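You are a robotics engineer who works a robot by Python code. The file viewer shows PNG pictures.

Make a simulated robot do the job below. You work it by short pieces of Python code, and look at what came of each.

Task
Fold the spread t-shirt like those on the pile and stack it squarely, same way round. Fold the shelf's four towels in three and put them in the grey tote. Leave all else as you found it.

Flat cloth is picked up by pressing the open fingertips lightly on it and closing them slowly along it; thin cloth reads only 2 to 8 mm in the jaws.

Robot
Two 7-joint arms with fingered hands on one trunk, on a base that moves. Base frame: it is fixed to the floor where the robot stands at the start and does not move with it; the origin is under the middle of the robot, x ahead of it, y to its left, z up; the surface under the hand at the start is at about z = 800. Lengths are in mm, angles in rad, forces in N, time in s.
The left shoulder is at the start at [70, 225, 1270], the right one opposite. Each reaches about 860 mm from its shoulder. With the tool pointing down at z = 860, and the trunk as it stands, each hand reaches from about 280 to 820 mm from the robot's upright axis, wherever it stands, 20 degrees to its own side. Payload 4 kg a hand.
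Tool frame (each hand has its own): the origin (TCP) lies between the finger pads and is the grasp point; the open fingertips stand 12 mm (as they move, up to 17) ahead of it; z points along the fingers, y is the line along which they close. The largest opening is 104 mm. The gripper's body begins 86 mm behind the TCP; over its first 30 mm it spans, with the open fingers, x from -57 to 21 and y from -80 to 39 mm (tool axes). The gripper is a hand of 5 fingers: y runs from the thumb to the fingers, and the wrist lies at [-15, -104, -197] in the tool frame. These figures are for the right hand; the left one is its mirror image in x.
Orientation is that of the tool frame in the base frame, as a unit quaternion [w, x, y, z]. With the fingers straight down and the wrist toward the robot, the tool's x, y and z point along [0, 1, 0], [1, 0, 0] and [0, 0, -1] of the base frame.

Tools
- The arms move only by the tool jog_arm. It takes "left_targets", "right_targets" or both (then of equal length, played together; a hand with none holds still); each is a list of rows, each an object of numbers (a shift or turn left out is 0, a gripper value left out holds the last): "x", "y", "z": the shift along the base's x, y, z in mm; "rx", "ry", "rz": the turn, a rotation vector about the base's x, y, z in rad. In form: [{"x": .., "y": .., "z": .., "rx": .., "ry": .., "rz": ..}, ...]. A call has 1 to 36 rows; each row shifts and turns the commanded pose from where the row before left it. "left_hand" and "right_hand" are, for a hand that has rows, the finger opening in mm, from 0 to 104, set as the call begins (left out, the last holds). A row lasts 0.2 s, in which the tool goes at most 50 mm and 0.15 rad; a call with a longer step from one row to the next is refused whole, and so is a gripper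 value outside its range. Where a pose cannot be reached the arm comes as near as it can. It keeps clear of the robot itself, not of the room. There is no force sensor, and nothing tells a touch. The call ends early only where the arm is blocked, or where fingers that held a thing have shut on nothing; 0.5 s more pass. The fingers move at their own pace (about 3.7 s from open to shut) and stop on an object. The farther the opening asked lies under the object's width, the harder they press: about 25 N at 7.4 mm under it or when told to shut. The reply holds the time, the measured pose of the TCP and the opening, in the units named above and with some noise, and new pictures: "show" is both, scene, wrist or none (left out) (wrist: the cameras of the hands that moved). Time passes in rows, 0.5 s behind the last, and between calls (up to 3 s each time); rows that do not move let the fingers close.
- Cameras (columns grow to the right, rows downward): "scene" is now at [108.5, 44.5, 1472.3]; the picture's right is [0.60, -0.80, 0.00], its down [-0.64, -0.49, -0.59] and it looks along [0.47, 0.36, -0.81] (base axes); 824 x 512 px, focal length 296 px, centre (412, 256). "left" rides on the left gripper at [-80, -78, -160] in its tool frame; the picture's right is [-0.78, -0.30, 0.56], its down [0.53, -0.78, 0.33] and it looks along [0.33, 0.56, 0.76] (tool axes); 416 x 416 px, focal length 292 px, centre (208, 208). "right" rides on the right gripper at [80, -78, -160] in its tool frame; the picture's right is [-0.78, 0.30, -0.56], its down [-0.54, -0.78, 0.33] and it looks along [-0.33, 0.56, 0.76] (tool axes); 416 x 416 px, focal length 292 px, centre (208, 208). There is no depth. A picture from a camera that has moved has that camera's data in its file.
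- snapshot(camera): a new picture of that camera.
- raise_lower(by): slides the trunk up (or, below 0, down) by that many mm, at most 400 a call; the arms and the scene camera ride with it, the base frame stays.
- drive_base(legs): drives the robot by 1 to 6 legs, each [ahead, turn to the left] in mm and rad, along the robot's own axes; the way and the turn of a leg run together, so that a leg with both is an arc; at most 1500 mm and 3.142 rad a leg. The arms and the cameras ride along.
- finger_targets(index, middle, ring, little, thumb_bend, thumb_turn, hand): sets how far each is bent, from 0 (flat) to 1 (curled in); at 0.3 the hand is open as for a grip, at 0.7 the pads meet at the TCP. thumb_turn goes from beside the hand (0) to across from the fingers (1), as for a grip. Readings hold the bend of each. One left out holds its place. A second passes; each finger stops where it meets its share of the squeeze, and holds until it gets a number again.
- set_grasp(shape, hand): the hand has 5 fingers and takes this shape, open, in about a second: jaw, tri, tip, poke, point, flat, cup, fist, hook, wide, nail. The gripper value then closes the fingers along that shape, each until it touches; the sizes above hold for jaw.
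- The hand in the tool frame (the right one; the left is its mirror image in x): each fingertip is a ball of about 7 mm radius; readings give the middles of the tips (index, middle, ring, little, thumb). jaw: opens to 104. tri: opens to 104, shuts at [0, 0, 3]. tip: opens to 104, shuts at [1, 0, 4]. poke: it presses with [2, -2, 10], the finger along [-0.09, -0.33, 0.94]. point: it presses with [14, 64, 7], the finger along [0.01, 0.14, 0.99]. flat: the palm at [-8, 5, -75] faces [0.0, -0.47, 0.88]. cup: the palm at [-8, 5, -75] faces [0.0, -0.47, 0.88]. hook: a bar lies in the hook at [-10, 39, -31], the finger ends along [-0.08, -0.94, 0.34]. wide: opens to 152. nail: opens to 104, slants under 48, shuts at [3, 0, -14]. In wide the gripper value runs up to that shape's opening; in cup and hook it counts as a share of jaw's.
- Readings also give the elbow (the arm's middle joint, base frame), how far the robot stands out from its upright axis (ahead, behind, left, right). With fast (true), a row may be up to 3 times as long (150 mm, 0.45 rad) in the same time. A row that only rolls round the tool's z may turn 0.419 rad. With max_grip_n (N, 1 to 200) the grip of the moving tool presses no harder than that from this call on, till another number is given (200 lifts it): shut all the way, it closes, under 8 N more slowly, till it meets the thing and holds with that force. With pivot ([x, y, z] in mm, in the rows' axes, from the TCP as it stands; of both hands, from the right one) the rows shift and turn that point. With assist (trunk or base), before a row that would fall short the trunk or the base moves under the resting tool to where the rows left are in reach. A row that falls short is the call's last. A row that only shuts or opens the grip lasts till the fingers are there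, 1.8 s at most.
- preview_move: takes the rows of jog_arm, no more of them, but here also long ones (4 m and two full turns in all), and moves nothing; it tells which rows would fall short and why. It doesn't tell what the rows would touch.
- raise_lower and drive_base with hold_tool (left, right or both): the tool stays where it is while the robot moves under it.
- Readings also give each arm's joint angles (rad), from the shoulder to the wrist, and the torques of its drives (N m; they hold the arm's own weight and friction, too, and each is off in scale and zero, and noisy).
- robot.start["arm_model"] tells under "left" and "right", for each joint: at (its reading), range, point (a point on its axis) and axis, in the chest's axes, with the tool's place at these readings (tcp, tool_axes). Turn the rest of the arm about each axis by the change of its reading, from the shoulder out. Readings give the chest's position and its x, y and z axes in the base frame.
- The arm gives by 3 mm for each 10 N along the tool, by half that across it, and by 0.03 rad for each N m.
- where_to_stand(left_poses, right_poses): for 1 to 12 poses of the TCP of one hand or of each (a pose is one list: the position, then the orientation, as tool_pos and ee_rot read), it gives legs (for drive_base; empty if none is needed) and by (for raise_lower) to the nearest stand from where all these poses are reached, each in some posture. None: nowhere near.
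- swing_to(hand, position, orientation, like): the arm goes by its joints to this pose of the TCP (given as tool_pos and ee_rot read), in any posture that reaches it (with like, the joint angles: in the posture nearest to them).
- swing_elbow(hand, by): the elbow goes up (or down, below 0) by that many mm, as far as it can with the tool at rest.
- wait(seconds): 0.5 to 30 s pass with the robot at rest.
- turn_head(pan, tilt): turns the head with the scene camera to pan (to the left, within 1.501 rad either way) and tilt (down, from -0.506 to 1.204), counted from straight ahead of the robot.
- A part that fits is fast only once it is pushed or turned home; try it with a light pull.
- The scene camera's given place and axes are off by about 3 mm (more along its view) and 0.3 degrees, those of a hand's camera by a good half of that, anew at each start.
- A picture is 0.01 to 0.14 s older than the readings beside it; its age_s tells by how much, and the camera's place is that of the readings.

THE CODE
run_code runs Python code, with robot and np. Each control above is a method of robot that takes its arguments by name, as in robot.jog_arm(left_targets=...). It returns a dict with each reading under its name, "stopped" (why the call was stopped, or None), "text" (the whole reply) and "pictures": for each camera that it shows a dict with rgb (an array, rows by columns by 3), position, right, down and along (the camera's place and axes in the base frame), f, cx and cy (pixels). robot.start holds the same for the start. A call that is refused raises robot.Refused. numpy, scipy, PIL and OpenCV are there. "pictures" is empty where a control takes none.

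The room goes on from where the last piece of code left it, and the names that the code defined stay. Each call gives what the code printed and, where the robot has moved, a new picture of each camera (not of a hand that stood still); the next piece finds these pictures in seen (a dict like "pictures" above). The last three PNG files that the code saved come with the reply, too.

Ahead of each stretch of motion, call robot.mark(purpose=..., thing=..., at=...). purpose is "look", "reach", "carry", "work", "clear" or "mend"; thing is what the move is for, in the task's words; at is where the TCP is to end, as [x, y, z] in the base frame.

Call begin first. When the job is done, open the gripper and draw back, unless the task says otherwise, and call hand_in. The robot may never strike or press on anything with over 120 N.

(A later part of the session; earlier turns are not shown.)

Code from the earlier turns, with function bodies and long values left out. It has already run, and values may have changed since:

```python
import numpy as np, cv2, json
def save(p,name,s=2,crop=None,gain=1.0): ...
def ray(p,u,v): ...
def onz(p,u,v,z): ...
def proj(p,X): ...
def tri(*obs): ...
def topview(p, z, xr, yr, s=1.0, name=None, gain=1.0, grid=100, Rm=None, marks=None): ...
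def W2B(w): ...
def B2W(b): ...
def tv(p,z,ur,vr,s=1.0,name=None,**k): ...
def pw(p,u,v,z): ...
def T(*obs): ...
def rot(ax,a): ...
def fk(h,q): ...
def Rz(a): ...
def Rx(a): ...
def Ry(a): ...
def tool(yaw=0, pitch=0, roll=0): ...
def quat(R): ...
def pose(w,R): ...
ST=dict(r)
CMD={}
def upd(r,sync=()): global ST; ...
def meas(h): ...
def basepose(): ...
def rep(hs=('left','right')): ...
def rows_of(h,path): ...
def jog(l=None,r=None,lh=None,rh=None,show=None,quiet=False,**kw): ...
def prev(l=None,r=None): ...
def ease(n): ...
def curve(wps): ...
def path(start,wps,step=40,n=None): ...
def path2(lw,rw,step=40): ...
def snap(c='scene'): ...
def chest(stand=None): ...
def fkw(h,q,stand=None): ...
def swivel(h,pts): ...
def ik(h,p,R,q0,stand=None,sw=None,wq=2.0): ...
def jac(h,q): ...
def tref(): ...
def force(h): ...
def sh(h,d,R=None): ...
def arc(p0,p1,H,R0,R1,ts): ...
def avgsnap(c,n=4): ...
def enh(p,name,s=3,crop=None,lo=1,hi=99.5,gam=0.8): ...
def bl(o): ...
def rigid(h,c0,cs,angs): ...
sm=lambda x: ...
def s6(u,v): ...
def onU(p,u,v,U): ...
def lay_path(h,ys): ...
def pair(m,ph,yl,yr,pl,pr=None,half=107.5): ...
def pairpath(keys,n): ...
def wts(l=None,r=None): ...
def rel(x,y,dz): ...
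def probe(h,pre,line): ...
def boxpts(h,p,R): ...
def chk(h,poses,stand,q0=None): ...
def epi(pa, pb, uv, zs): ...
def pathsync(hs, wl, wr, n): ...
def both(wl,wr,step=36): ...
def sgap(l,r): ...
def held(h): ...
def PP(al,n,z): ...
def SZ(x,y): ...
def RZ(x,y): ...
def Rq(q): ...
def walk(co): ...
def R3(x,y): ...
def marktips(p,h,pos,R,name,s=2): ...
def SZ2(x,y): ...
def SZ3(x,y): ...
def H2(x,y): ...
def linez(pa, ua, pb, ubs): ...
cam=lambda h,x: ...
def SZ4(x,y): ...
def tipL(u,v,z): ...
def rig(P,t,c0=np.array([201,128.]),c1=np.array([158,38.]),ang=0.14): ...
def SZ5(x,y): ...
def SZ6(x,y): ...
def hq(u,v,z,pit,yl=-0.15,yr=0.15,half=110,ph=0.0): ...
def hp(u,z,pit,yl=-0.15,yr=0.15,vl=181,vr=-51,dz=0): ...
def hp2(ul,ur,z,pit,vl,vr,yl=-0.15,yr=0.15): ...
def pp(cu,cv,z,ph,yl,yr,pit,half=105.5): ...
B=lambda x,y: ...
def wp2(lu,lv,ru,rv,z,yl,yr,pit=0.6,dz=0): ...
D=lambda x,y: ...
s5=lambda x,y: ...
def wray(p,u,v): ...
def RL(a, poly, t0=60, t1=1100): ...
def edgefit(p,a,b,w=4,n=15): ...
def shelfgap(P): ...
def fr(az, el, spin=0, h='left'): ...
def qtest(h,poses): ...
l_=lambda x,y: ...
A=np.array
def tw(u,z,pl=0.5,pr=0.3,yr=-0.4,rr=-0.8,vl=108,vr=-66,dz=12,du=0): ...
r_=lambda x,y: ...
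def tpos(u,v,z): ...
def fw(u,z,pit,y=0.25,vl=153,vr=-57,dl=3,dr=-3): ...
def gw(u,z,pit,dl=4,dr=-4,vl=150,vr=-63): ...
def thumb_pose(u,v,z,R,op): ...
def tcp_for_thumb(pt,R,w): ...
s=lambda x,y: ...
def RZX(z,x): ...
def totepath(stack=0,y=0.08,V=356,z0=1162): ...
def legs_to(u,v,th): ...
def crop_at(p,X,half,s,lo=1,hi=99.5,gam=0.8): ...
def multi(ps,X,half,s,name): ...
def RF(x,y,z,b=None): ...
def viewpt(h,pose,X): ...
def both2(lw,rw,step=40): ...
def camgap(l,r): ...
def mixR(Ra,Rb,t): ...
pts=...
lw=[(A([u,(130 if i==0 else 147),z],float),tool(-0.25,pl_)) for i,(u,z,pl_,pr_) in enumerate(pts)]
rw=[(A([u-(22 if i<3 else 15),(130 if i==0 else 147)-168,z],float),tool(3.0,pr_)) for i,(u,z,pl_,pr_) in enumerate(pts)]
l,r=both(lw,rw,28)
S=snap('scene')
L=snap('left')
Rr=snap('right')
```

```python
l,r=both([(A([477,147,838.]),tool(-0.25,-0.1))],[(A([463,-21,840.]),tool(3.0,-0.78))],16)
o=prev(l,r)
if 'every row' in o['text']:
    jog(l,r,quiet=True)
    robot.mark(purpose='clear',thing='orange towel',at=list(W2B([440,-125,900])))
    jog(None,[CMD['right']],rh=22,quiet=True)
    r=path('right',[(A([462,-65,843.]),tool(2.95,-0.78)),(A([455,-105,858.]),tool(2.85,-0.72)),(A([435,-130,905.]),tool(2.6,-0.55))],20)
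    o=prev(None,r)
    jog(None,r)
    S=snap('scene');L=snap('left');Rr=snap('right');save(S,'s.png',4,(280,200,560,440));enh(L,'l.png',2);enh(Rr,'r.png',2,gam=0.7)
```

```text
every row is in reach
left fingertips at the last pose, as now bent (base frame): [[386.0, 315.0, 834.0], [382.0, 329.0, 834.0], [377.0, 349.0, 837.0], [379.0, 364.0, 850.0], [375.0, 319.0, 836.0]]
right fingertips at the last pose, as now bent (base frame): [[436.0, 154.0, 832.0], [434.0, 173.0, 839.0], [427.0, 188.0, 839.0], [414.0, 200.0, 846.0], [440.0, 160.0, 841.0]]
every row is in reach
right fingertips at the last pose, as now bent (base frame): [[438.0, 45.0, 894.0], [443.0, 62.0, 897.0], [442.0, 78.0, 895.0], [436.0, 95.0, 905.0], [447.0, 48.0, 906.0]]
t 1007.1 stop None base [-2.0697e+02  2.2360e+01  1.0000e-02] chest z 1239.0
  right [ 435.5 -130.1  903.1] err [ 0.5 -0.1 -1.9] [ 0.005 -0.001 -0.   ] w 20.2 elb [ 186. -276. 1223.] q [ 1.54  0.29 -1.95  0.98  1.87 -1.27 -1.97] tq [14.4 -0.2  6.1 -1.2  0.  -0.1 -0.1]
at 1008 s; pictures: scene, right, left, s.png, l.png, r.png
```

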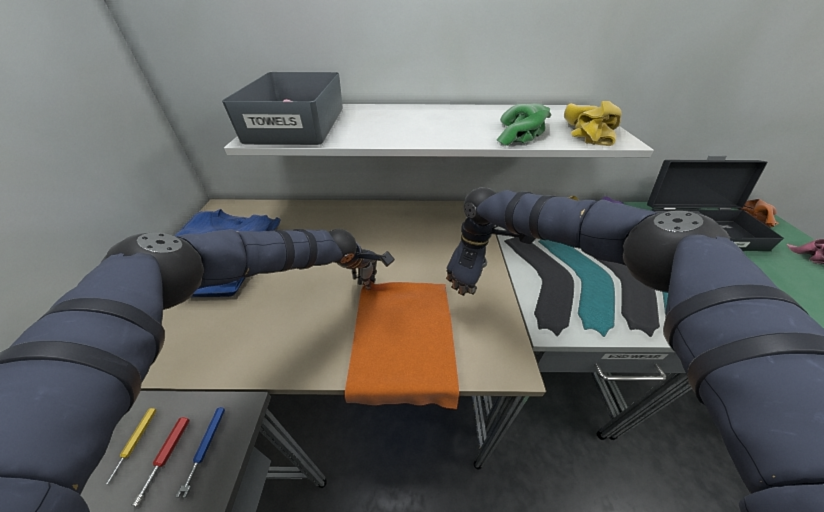

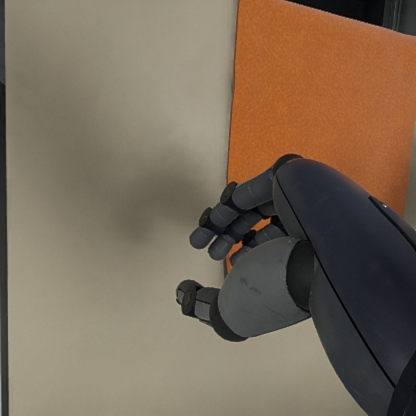

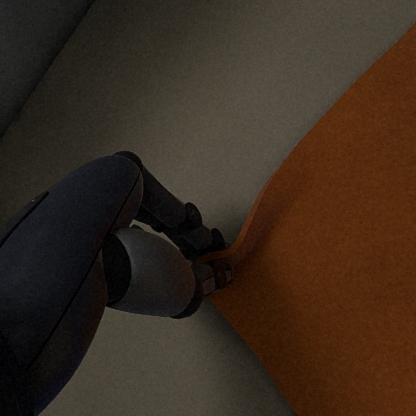

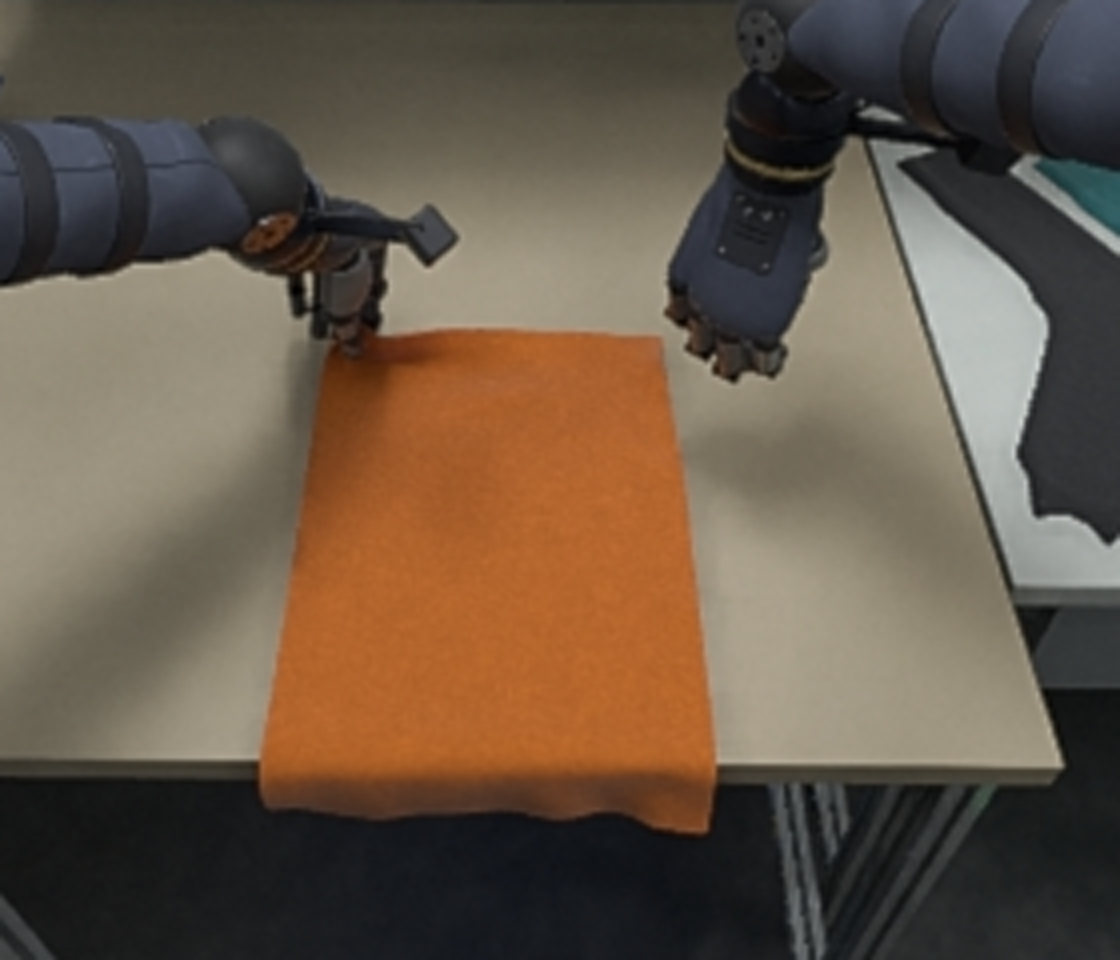

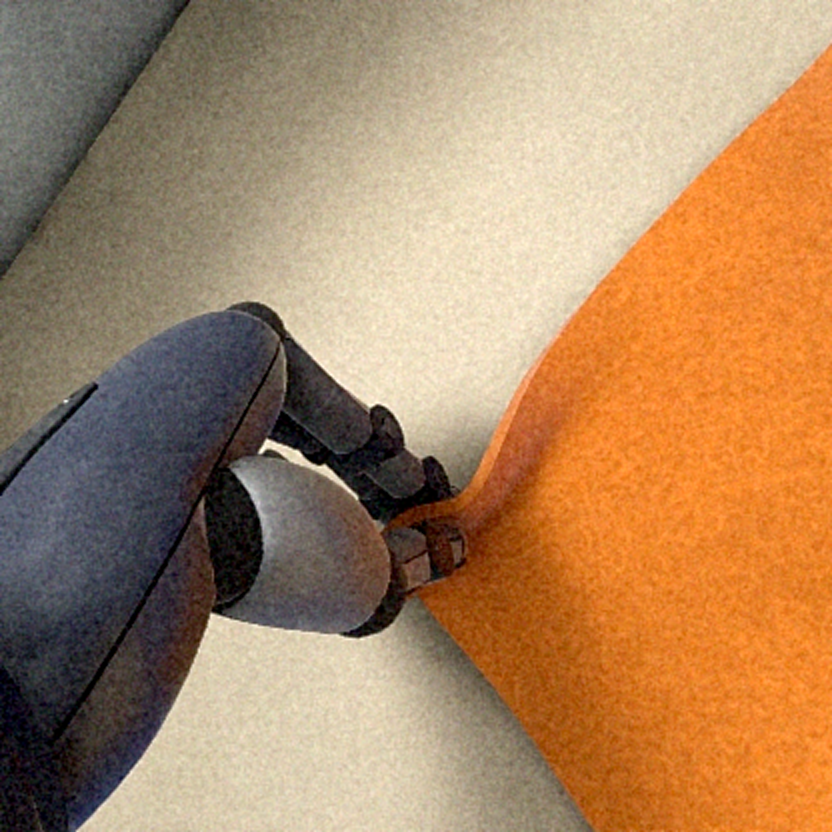

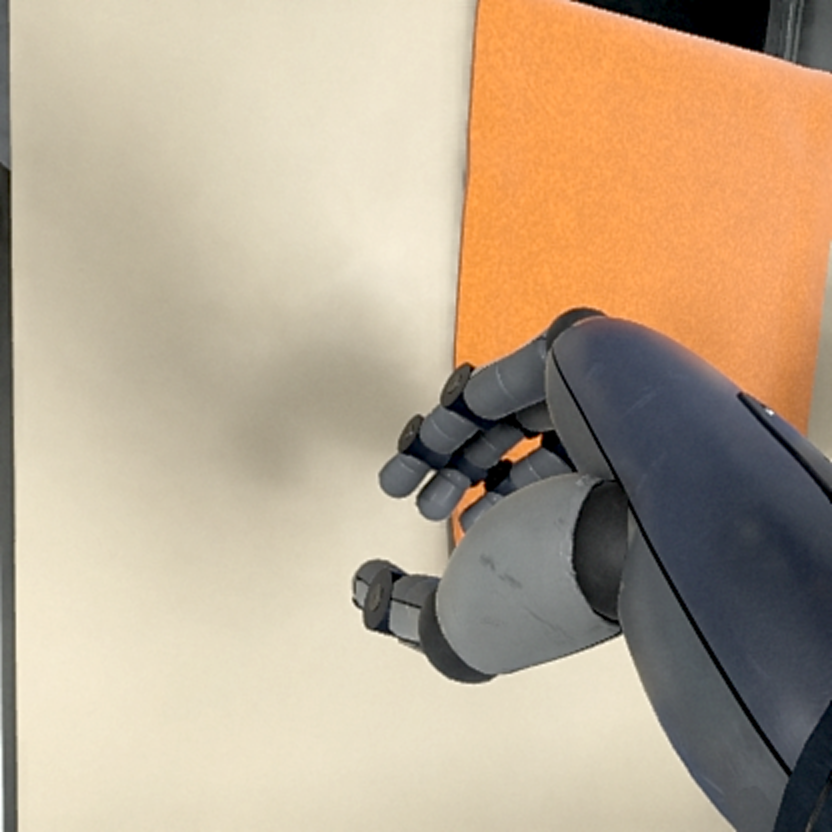

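```python
S=avgsnap('scene',3)
tv(S,803,(130,560),(-130,220),2.4,'t.png')
print('far right',pw(S,445.3,284.3,804),'near L',[onU(S,346.5,401.7,U_) for U_ in (185,175,165)],'near R',[onU(S,457,408,U_) for U_ in (185,175,165)])
print(pw(S,345,392,803),pw(S,459,392,803),pw(S,359,296,803))
```

```text
far right [506.1 -69.8 804. ] near L [array([185. , 170.6, 774. ]), array([175. , 165. , 800.4]), array([165. , 159.3, 826.8])] near R [array([185. , -77. , 742.5]), array([175. , -73.1, 770.1]), array([165. , -69.2, 797.6])]
[194.2 171.1 803. ] [195.9 -76.3 803. ] [461.1 177.6 803. ]
at 1008 s; pictures: t.png
```

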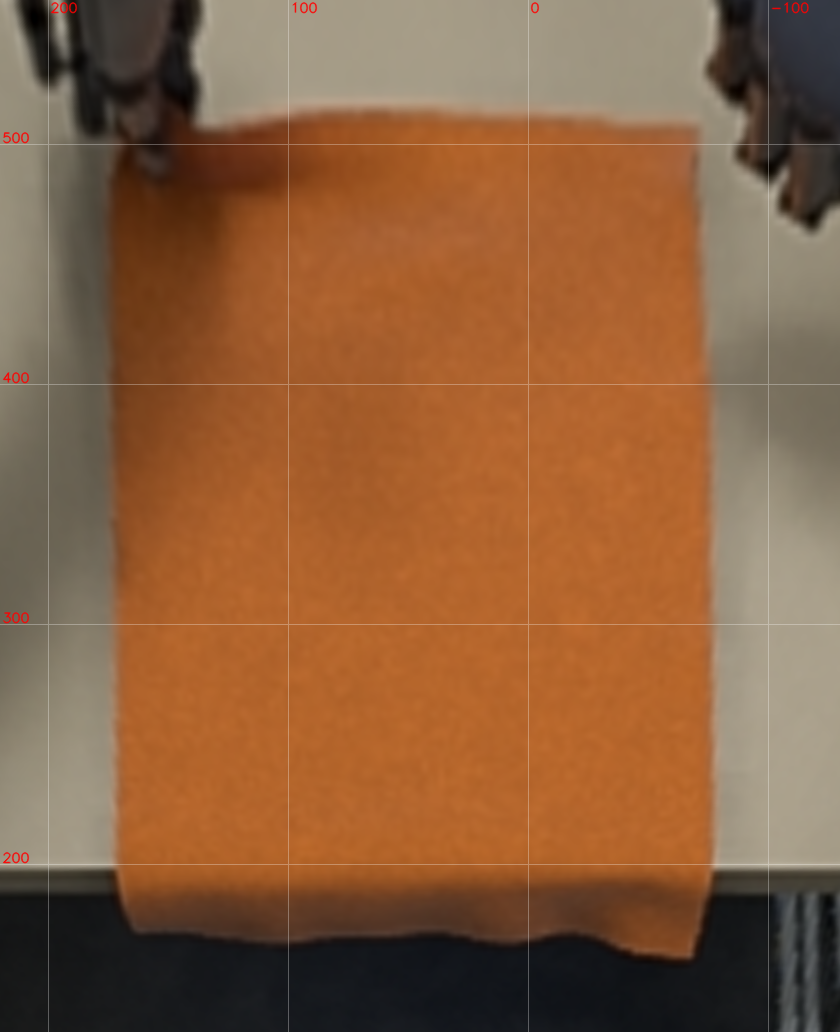

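```python
lw=[(A([482,150,875.]),tool(-0.25,0.0)),(A([330,165,925.]),tool(-0.28,0.6)),(A([165,166,855.]),tool(-0.28,1.05)),(A([118,168,803.]),tool(-0.28,1.2))]
rw=[(A([400,-130,935.]),tool(1.95,-0.15)),(A([300,-110,935.]),tool(1.0,0.5)),(A([162,-80,855.]),tool(0.4,1.05)),(A([115,-73,800.]),tool(0.28,1.2))]
l,r=both(lw,rw,42)
print(len(l),qtest('left',l),qtest('right',r),camgap(l,r))
o=prev(l,r)
```

```text
22 (0.0, array([ 0.41,  0.73, -2.01,  1.65, -1.68, -1.71,  2.29])) (0.0, array([ 0.19,  0.66, -1.71,  1.62,  1.34,  1.55, -0.91])) 185
every row is in reach
left fingertips at the last pose, as now bent (base frame): [[49.0, 195.0, 804.0], [46.0, 210.0, 802.0], [41.0, 229.0, 802.0], [28.0, 243.0, 809.0], [44.0, 200.0, 795.0]]
right fingertips at the last pose, as now bent (base frame): [[138.0, -11.0, 814.0], [149.0, -24.0, 814.0], [157.0, -39.0, 815.0], [158.0, -58.0, 822.0], [131.0, -24.0, 781.0]]
at 1008 s; pictures: scene
```

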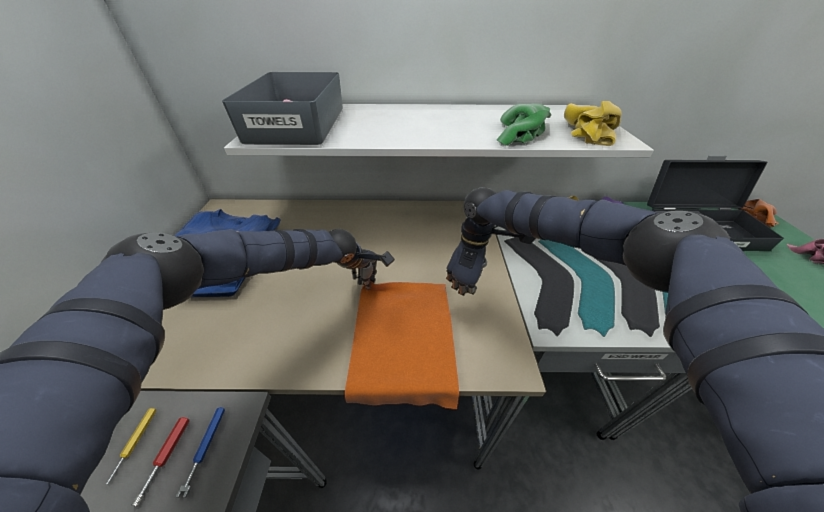

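```python
jog([CMD['left']],None,lh=22,quiet=True)
robot.mark(purpose='reach',thing='orange towel',at=list(W2B([184,151,798])))
jog(l,r,lh=60,rh=60)
S=avgsnap('scene',2);L=avgsnap('left',3);Rr=snap('right');tv(S,803,(130,560),(-130,220),2.0,'t.png');enh(L,'l.png',2);enh(Rr,'r.png',2,gam=0.8)
```

```text
t 1014.4 stop None base [-2.0706e+02  2.2400e+01  1.0000e-02] chest z 1238.9
  left [117.6 168.2 802.7] err [-0.4  0.2 -0.3] [ 0.001  0.001 -0.002] w 58.7 elb [-47. 457. 999.] q [ 0.4   0.74 -2.    1.65 -1.68 -1.7   2.3 ] tq [ 4.2  5.3  0.9  4.6 -0.8 -0.7 -0. ]
  right [115.1 -72.7 798.8] err [ 0.1  0.3 -1.2] [0.005 0.001 0.003] w 59.5 elb [-115. -390.  968.] q [ 0.06  0.67 -1.53  1.62  1.24  1.45 -0.87] tq [ 3.   3.   2.2  3.7 -0.6  0.7 -0.2]
at 1014 s; pictures: scene, right, left, t.png, l.png, r.png
```

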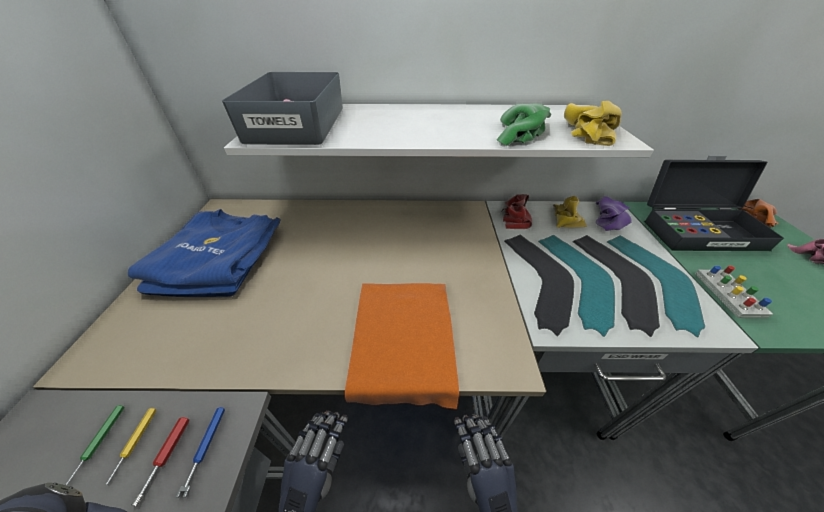

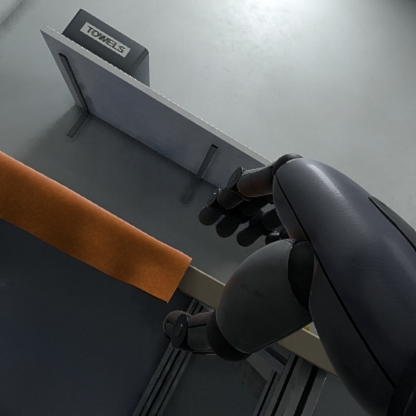

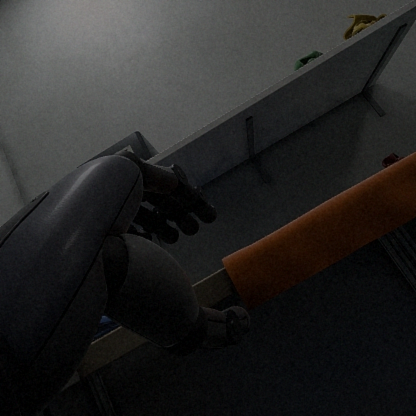

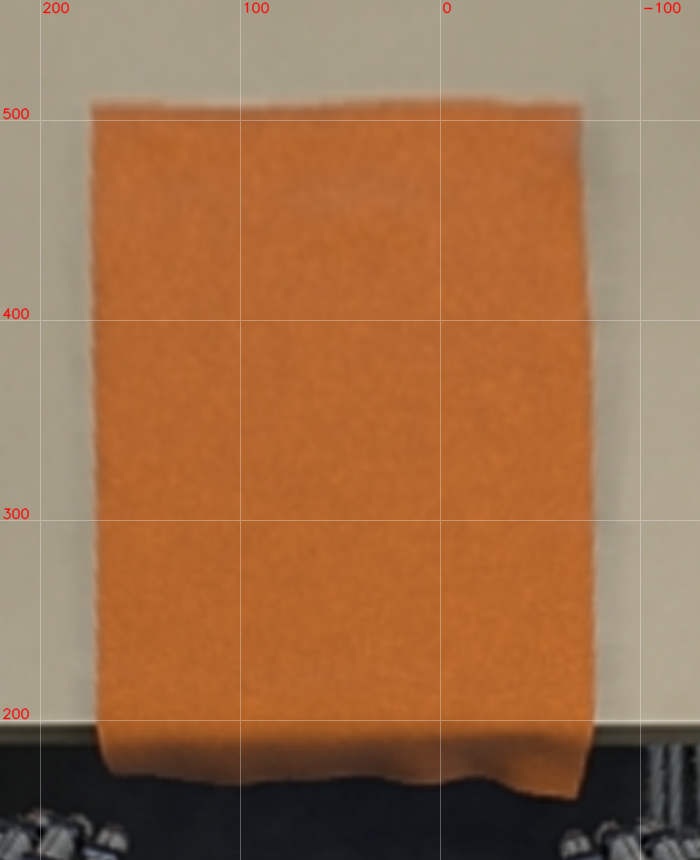

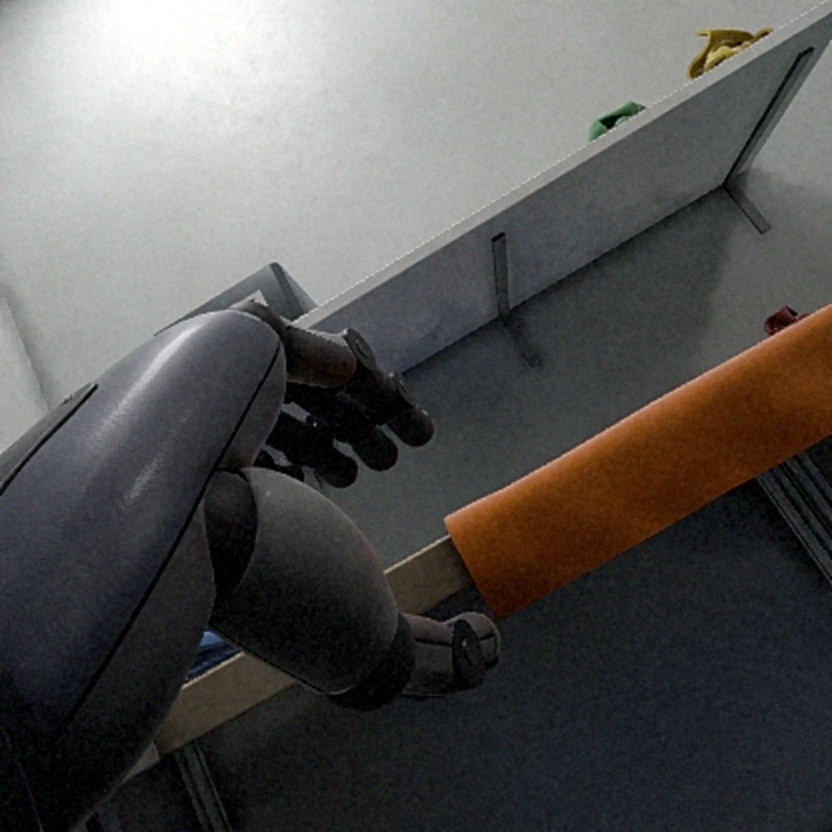

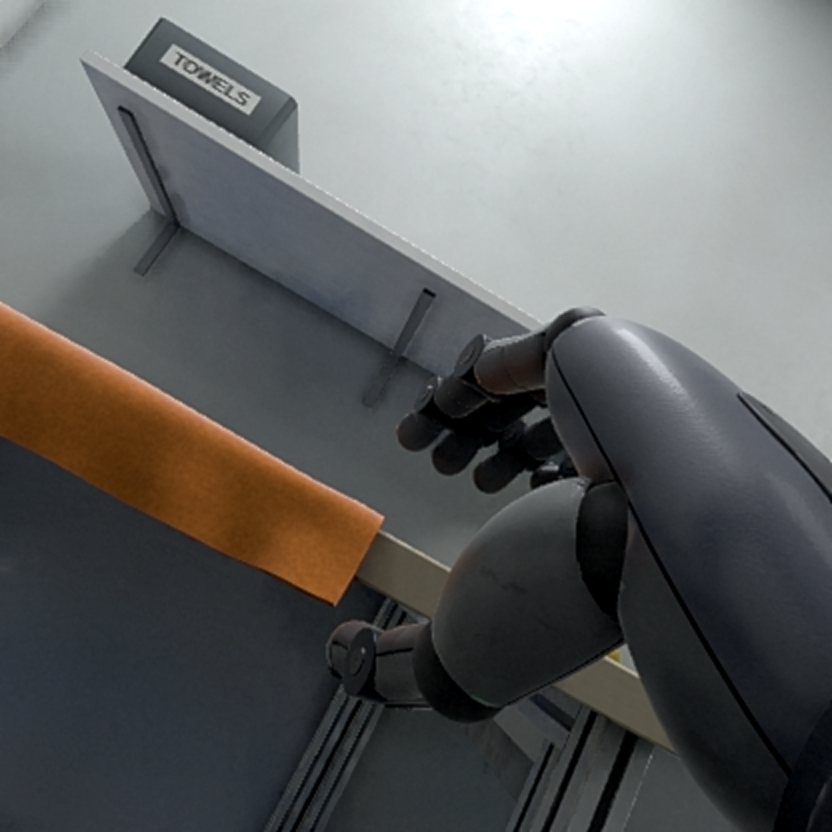

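```python
print('L',T((S,346.5,401.7),(L,249,309.5)),'R',T((S,457,408),(Rr,167,302)))
print('bend L',T((S,345,393),(L,222,259)),'bend R',T((S,459,393),(Rr,192,259)))
print('table edge',RL((L,200,281),[(S,300,391),(S,345,391.3)],150,400),RL((Rr,210,277),[(S,460,392),(S,540,392.5)],150,400))
```

```text
L (array([190.6, 173.1, 759. ]), [0.7, 0.7]) R (array([178.2, -72.6, 761.2]), [1.7, 1.7])
bend L (array([190. , 170.7, 807.6]), [1.0, 1.0]) bend R (array([193.8, -74.8, 803.2]), [1.2, 1.2])
table edge (array([196., 200., 801.]), 0.1) (array([198., -97., 797.]), 0.1)
at 1014 s; pictures: none, as the robot has not moved
```

```python
RLs=tool(-0.1,1.33);RRs=tool(0.15,1.33)
tl=[(150,746),(190,746),(205,748),(203,756),(191,758),(177,765),(167,778),(166,788)]
tr=[(148,748),(182,748),(197,750),(196,758),(187,760),(176,766),(166,778),(165,788)]
lw=[thumb_pose(u,153,z,RLs,60) for u,z in tl];rw=[thumb_pose(u,-54,z,RRs,60) for u,z in tr]
l,r=both(lw,rw,13)
print(len(l),qtest('left',l),qtest('right',r),camgap(l,r))
q=A(ST['left_joint angles'])
def segdist(a,b,V=340,z=790):
    a=A(a[1:]);b=A(b[1:]);e=b-a;t=np.clip((A([V,z])-a)@e/(e@e),0,1);return round(float(np.linalg.norm(a+t*e-A([V,z]))))
for x in l[::4]:
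    q,e,pts=ik('left',x[0],x[1],q);print(x[0].round(),pts[3].round(),pts[5].round(),segdist(pts[3],pts[5]))
o=prev(l,r)
```

```text
17 (0.0, array([ 0.41,  0.6 , -1.88,  1.57, -1.62, -1.79,  2.2 ])) (0.0, array([ 0.12,  0.53, -1.45,  1.54,  1.25,  1.5 , -0.94])) 90
[119. 167. 801.] [-47. 453. 996.] [-91. 240. 774.] 61
[142. 154. 786.] [-47. 413. 968.] [-72. 203. 740.] 67
[184. 152. 784.] [-34. 395. 962.] [-30. 189. 730.] 73
[195. 152. 797.] [-27. 402. 969.] [-19. 189. 743.] 77
[173. 152. 826.] [-32. 421. 978.] [-41. 189. 772.] 87
every row is in reach
left fingertips at the last pose, as now bent (base frame): [[114.0, 206.0, 861.0], [109.0, 222.0, 861.0], [100.0, 238.0, 863.0], [84.0, 247.0, 867.0], [94.0, 206.0, 788.0]]
right fingertips at the last pose, as now bent (base frame): [[186.0, 30.0, 860.0], [195.0, 15.0, 860.0], [202.0, -1.0, 860.0], [199.0, -20.0, 866.0], [173.0, 15.0, 787.0]]
at 1014 s; pictures: scene
```

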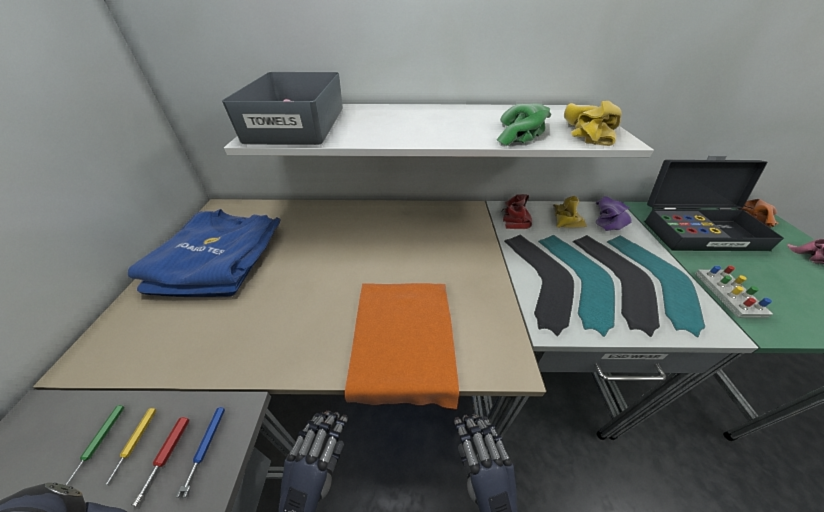

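```python
jog(l,r)
S=snap('scene');L=avgsnap('left',3);Rr=snap('right');save(S,'s.png',6,(310,360,490,450));enh(L,'l.png',3,(110,140,400,400));enh(Rr,'r.png',3,(20,140,310,400),gam=0.8)
```

```text
t 1018.1 stop None base [-2.0697e+02  2.2360e+01  1.0000e-02] chest z 1238.9
  left [172.6 153.2 825.6] err [-0.2  0.9 -0.4] [ 0.002  0.005 -0.005] w 58.7 elb [-60. 428. 973.] q [ 0.31  0.63 -1.72  1.58 -1.71 -1.69  2.22] tq [ 4.9  3.4  2.1  4.3 -1.  -0.7  0. ]
  right [172.  -52.8 824.8] err [ 0.3  0.2 -1.2] [-0.     0.002 -0.003] w 59.5 elb [ -97. -350.  946.] q [ 0.11  0.52 -1.44  1.54  1.25  1.49 -0.94] tq [ 3.7  1.6  2.6  3.5 -0.7  0.7 -0.1]
at 1018 s; pictures: scene, right, left, s.png, l.png, r.png
```

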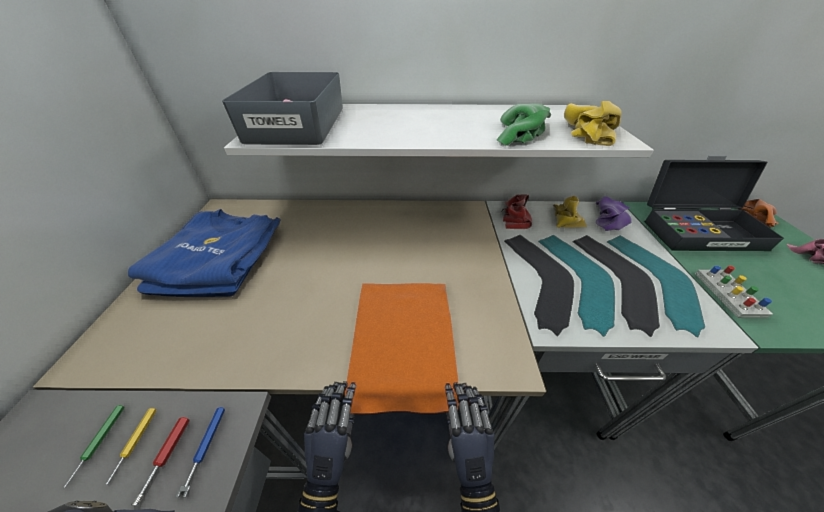

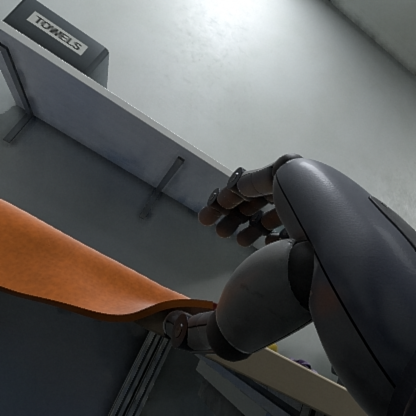

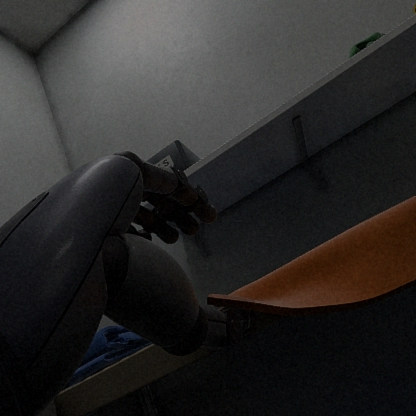

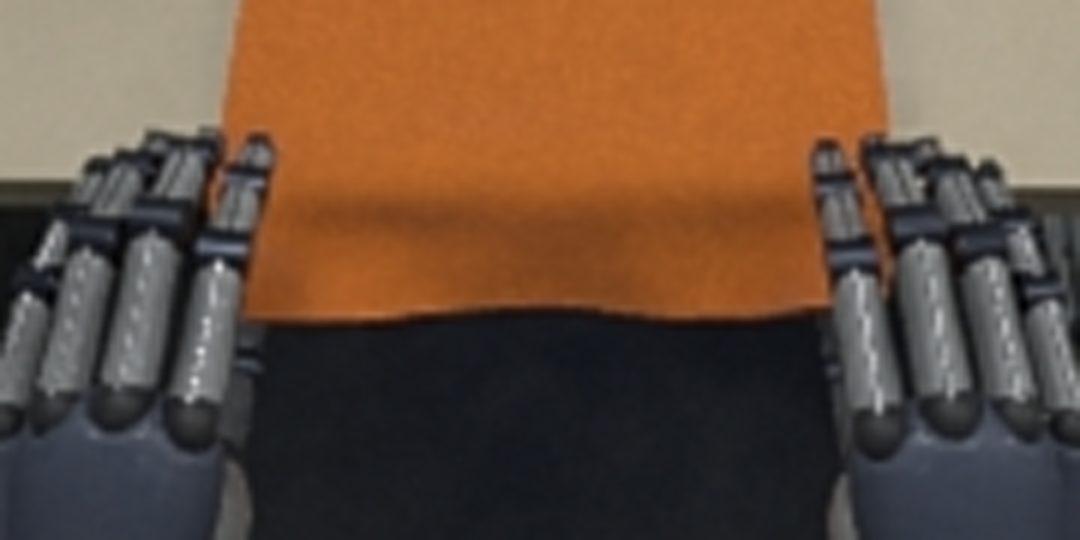

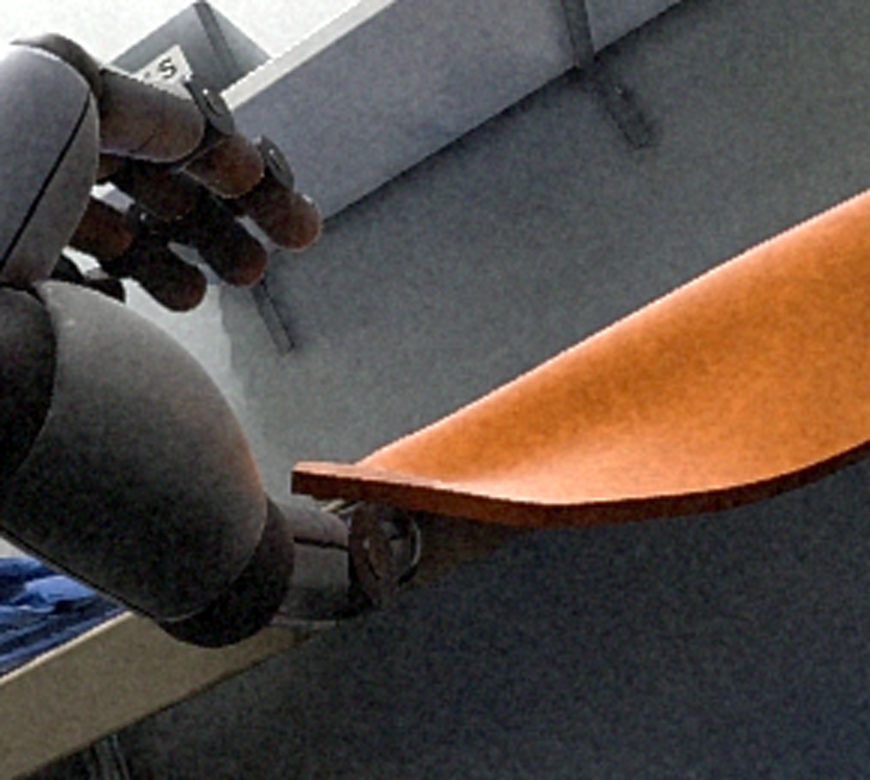

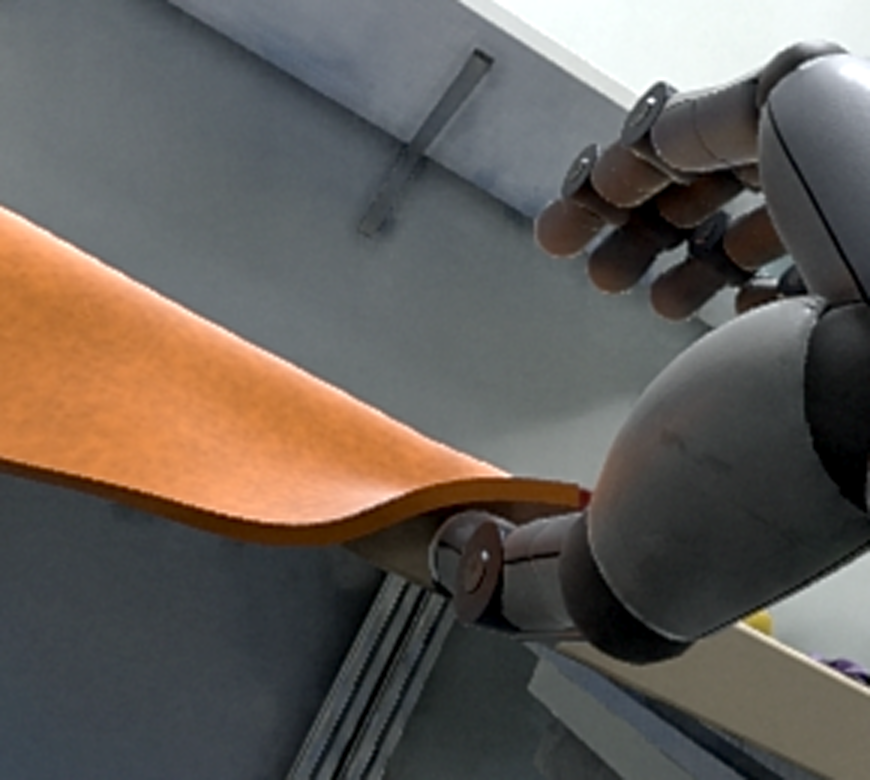

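```python
def lin(h,p1,n,R1=None):
    p0,R0=CMD[h];R1=R0 if R1 is None else R1
    return [(p0+(A(p1,float)-p0)*k/n,mixR(R0,R1,k/n)) for k in range(1,n+1)]
l=lin('left',[170,152.5,803],9);r=lin('right',[170,-53,803],9)
jog(l+[l[-1]]*2,r+[r[-1]]*2,lh=0,rh=0)
print(held('left'),held('right'),ST['left_fingertips'],ST['right_fingertips'])
S=avgsnap('scene',2);L=avgsnap('left',3);Rr=snap('right');tv(S,803,(120,560),(-130,220),2.0,'t.png');enh(L,'l.png',3,(110,140,400,400));enh(Rr,'r.png',3,(20,140,310,400),gam=0.8)
```

```text
t 1021.0 stop None base [-2.0697e+02  2.2360e+01  1.0000e-02] chest z 1239.1
  left [170.3 153.  802.7] err [ 0.3  0.5 -0.3] [ 0.     0.004 -0.006] w 0.0 elb [-60. 415. 964.] q [ 0.3   0.58 -1.74  1.47 -1.7  -1.72  2.28] tq [ 4.8  3.9  1.4  4.8 -0.9 -0.7  0. ]
  right [170.1 -52.6 801.8] err [ 0.1  0.4 -1.2] [-0.     0.002 -0.003] w 0.0 elb [-100. -337.  940.] q [ 0.1   0.48 -1.44  1.43  1.23  1.52 -0.88] tq [ 3.9  1.6  2.5  4.  -0.7  0.8 -0. ]
True True [[-7.1, 7.4, 4.4], [11.2, 3.6, 6.1], [27.4, -0.2, 1.9], [43.3, 1.9, -11.2], [0.2, -11.4, 4.7]] [[6.2, 4.0, 4.1], [-10.8, 2.4, 4.8], [-28.2, -1.5, 0.0], [-42.6, 1.9, -11.8], [1.1, -9.8, 4.5]]
at 1022 s; pictures: scene, right, left, t.png, l.png, r.png
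```

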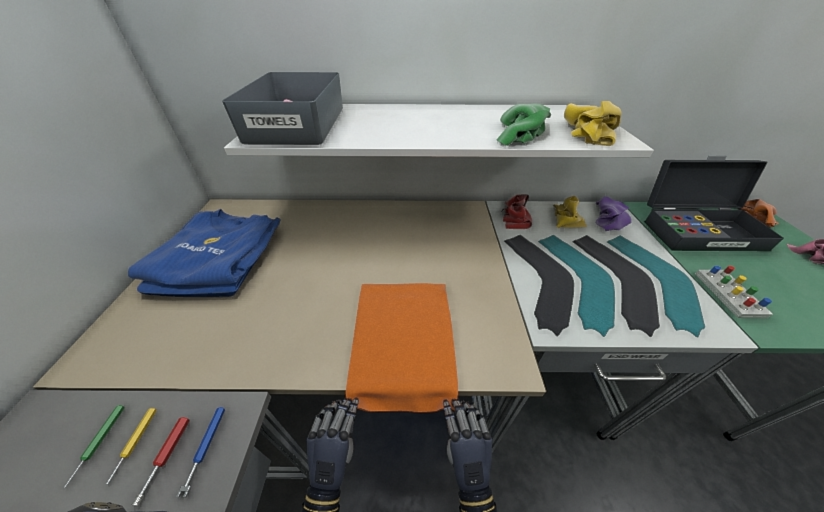

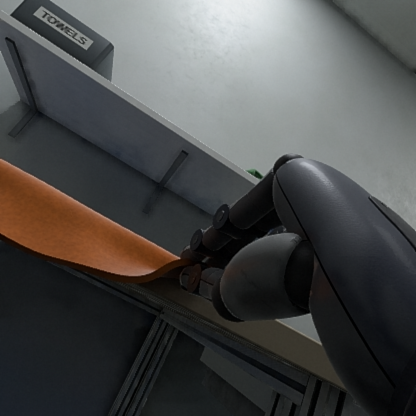

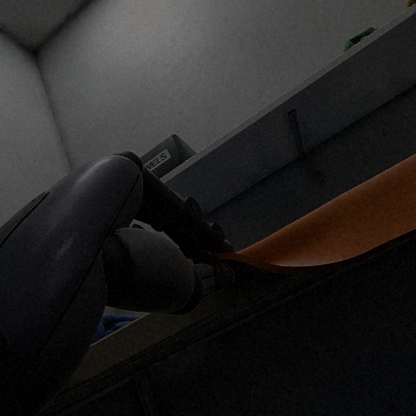

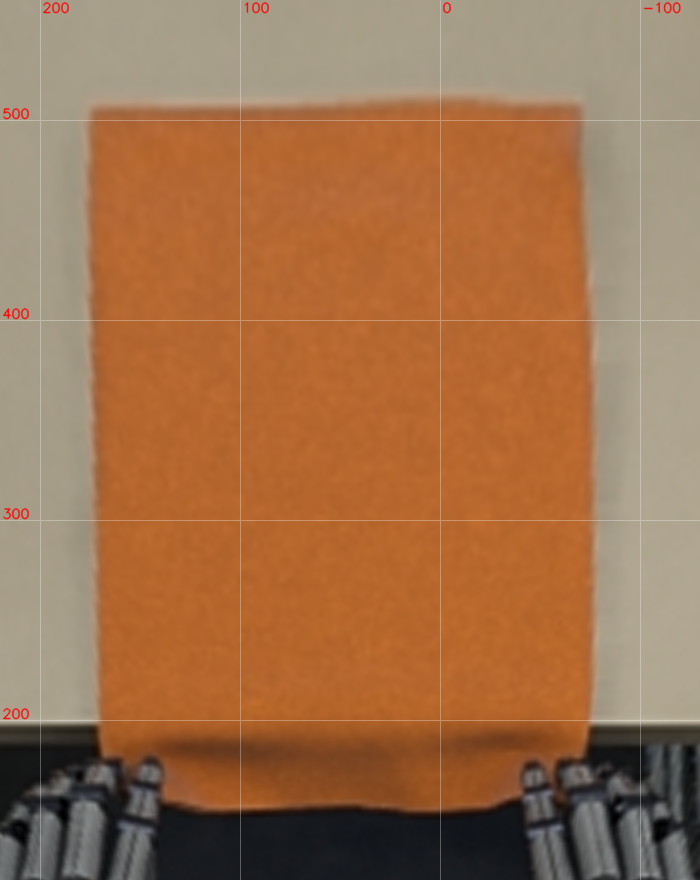

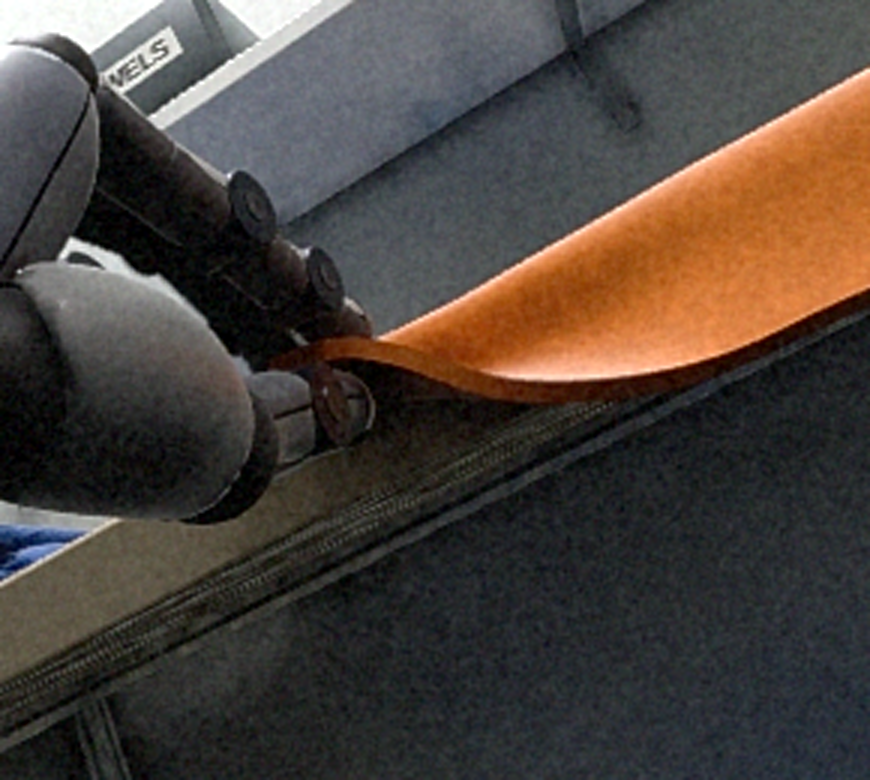

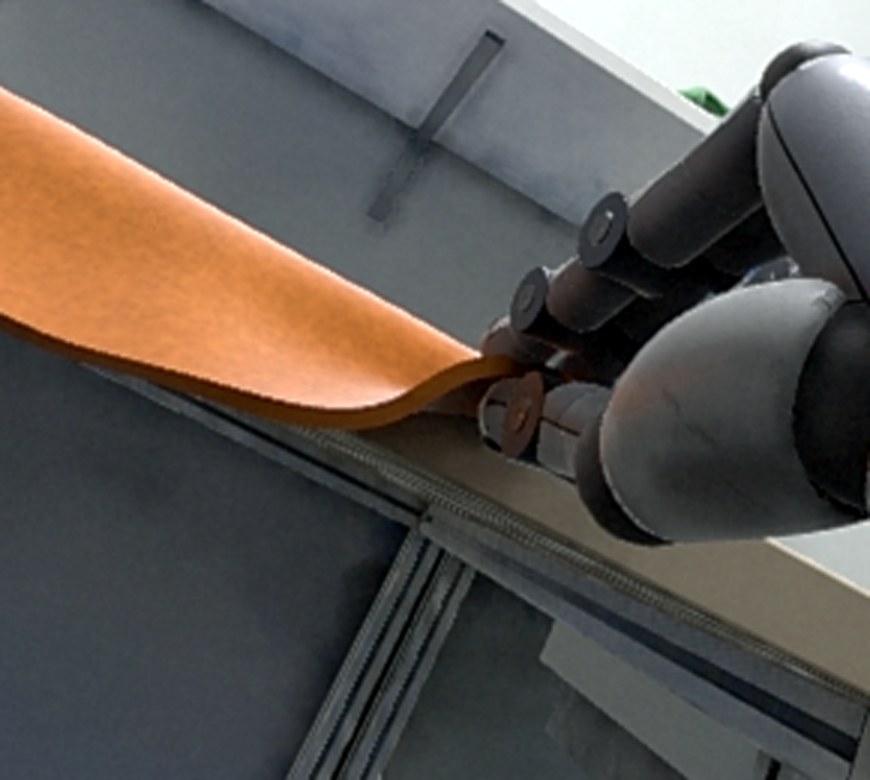

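```python
robot.mark(purpose='work',thing='orange towel',at=list(W2B([333,154,828])))
P=[(178,836,1.15,0.17),(200,872,0.9,0.25),(240,890,0.6,0.27),(288,880,0.3,0.27),(322,852,0.08,0.27),(333,828,-0.05,0.27)]
lw=[(A([u,154,z],float),tool(-y,p)) for u,z,p,y in P];rw=[(A([u,-53,z+1],float),tool(y,p)) for u,z,p,y in P]
l,r=both(lw,rw,30)
print(len(l),qtest('left',l),qtest('right',r),camgap(l,r))
o=prev(l,r)
if 'every row' in o['text']:
    jog(l,r)
    S=avgsnap('scene',2);L=avgsnap('left',3);Rr=snap('right');tv(S,808,(190,560),(-130,220),2.4,'t.png');enh(L,'l.png',2);enh(Rr,'r.png',2,gam=0.8)
```

```text
12 (0.0, array([ 1.17,  0.7 , -1.7 ,  1.75,  0.62, -0.91,  1.12])) (69.3, array([ 0.21, -0.16, -0.34,  1.71,  2.86,  1.36, -3.  ])) 90
every row is in reach
left fingertips at the last pose, as now bent (base frame): [[254.0, 266.0, 822.0], [248.0, 280.0, 822.0], [243.0, 300.0, 826.0], [244.0, 315.0, 839.0], [238.0, 271.0, 824.0]]
right fingertips at the last pose, as now bent (base frame): [[325.0, 88.0, 823.0], [335.0, 73.0, 822.0], [344.0, 58.0, 827.0], [356.0, 49.0, 839.0], [319.0, 76.0, 824.0]]
t 1026.4 stop None base [-2.0706e+02  2.2400e+01  1.0000e-02] chest z 1238.7
  left [333.  154.3 827.6] err [ 0.   0.3 -0.4] [-0.001  0.004 -0.   ] w 0.0 elb [ 100.  450. 1128.] q [ 1.14  0.71 -1.66  1.75  0.63 -0.93  1.09] tq [13.8  1.7  6.6  2.3 -0.4  0.3 -0. ]
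  right [332.8 -53.6 827.3] err [-0.2 -0.6 -1.7] [-0.001  0.001 -0.003] w 0.0 elb [ -15. -233.  933.] q [ 0.32  0.12 -0.45  1.72  0.13 -1.37  0.23] tq [ 8.9 -0.8  2.6  4.8 -0.2  0.9 -0.1]
at 1026 s; pictures: scene, right, left, t.png, l.png, r.png
```

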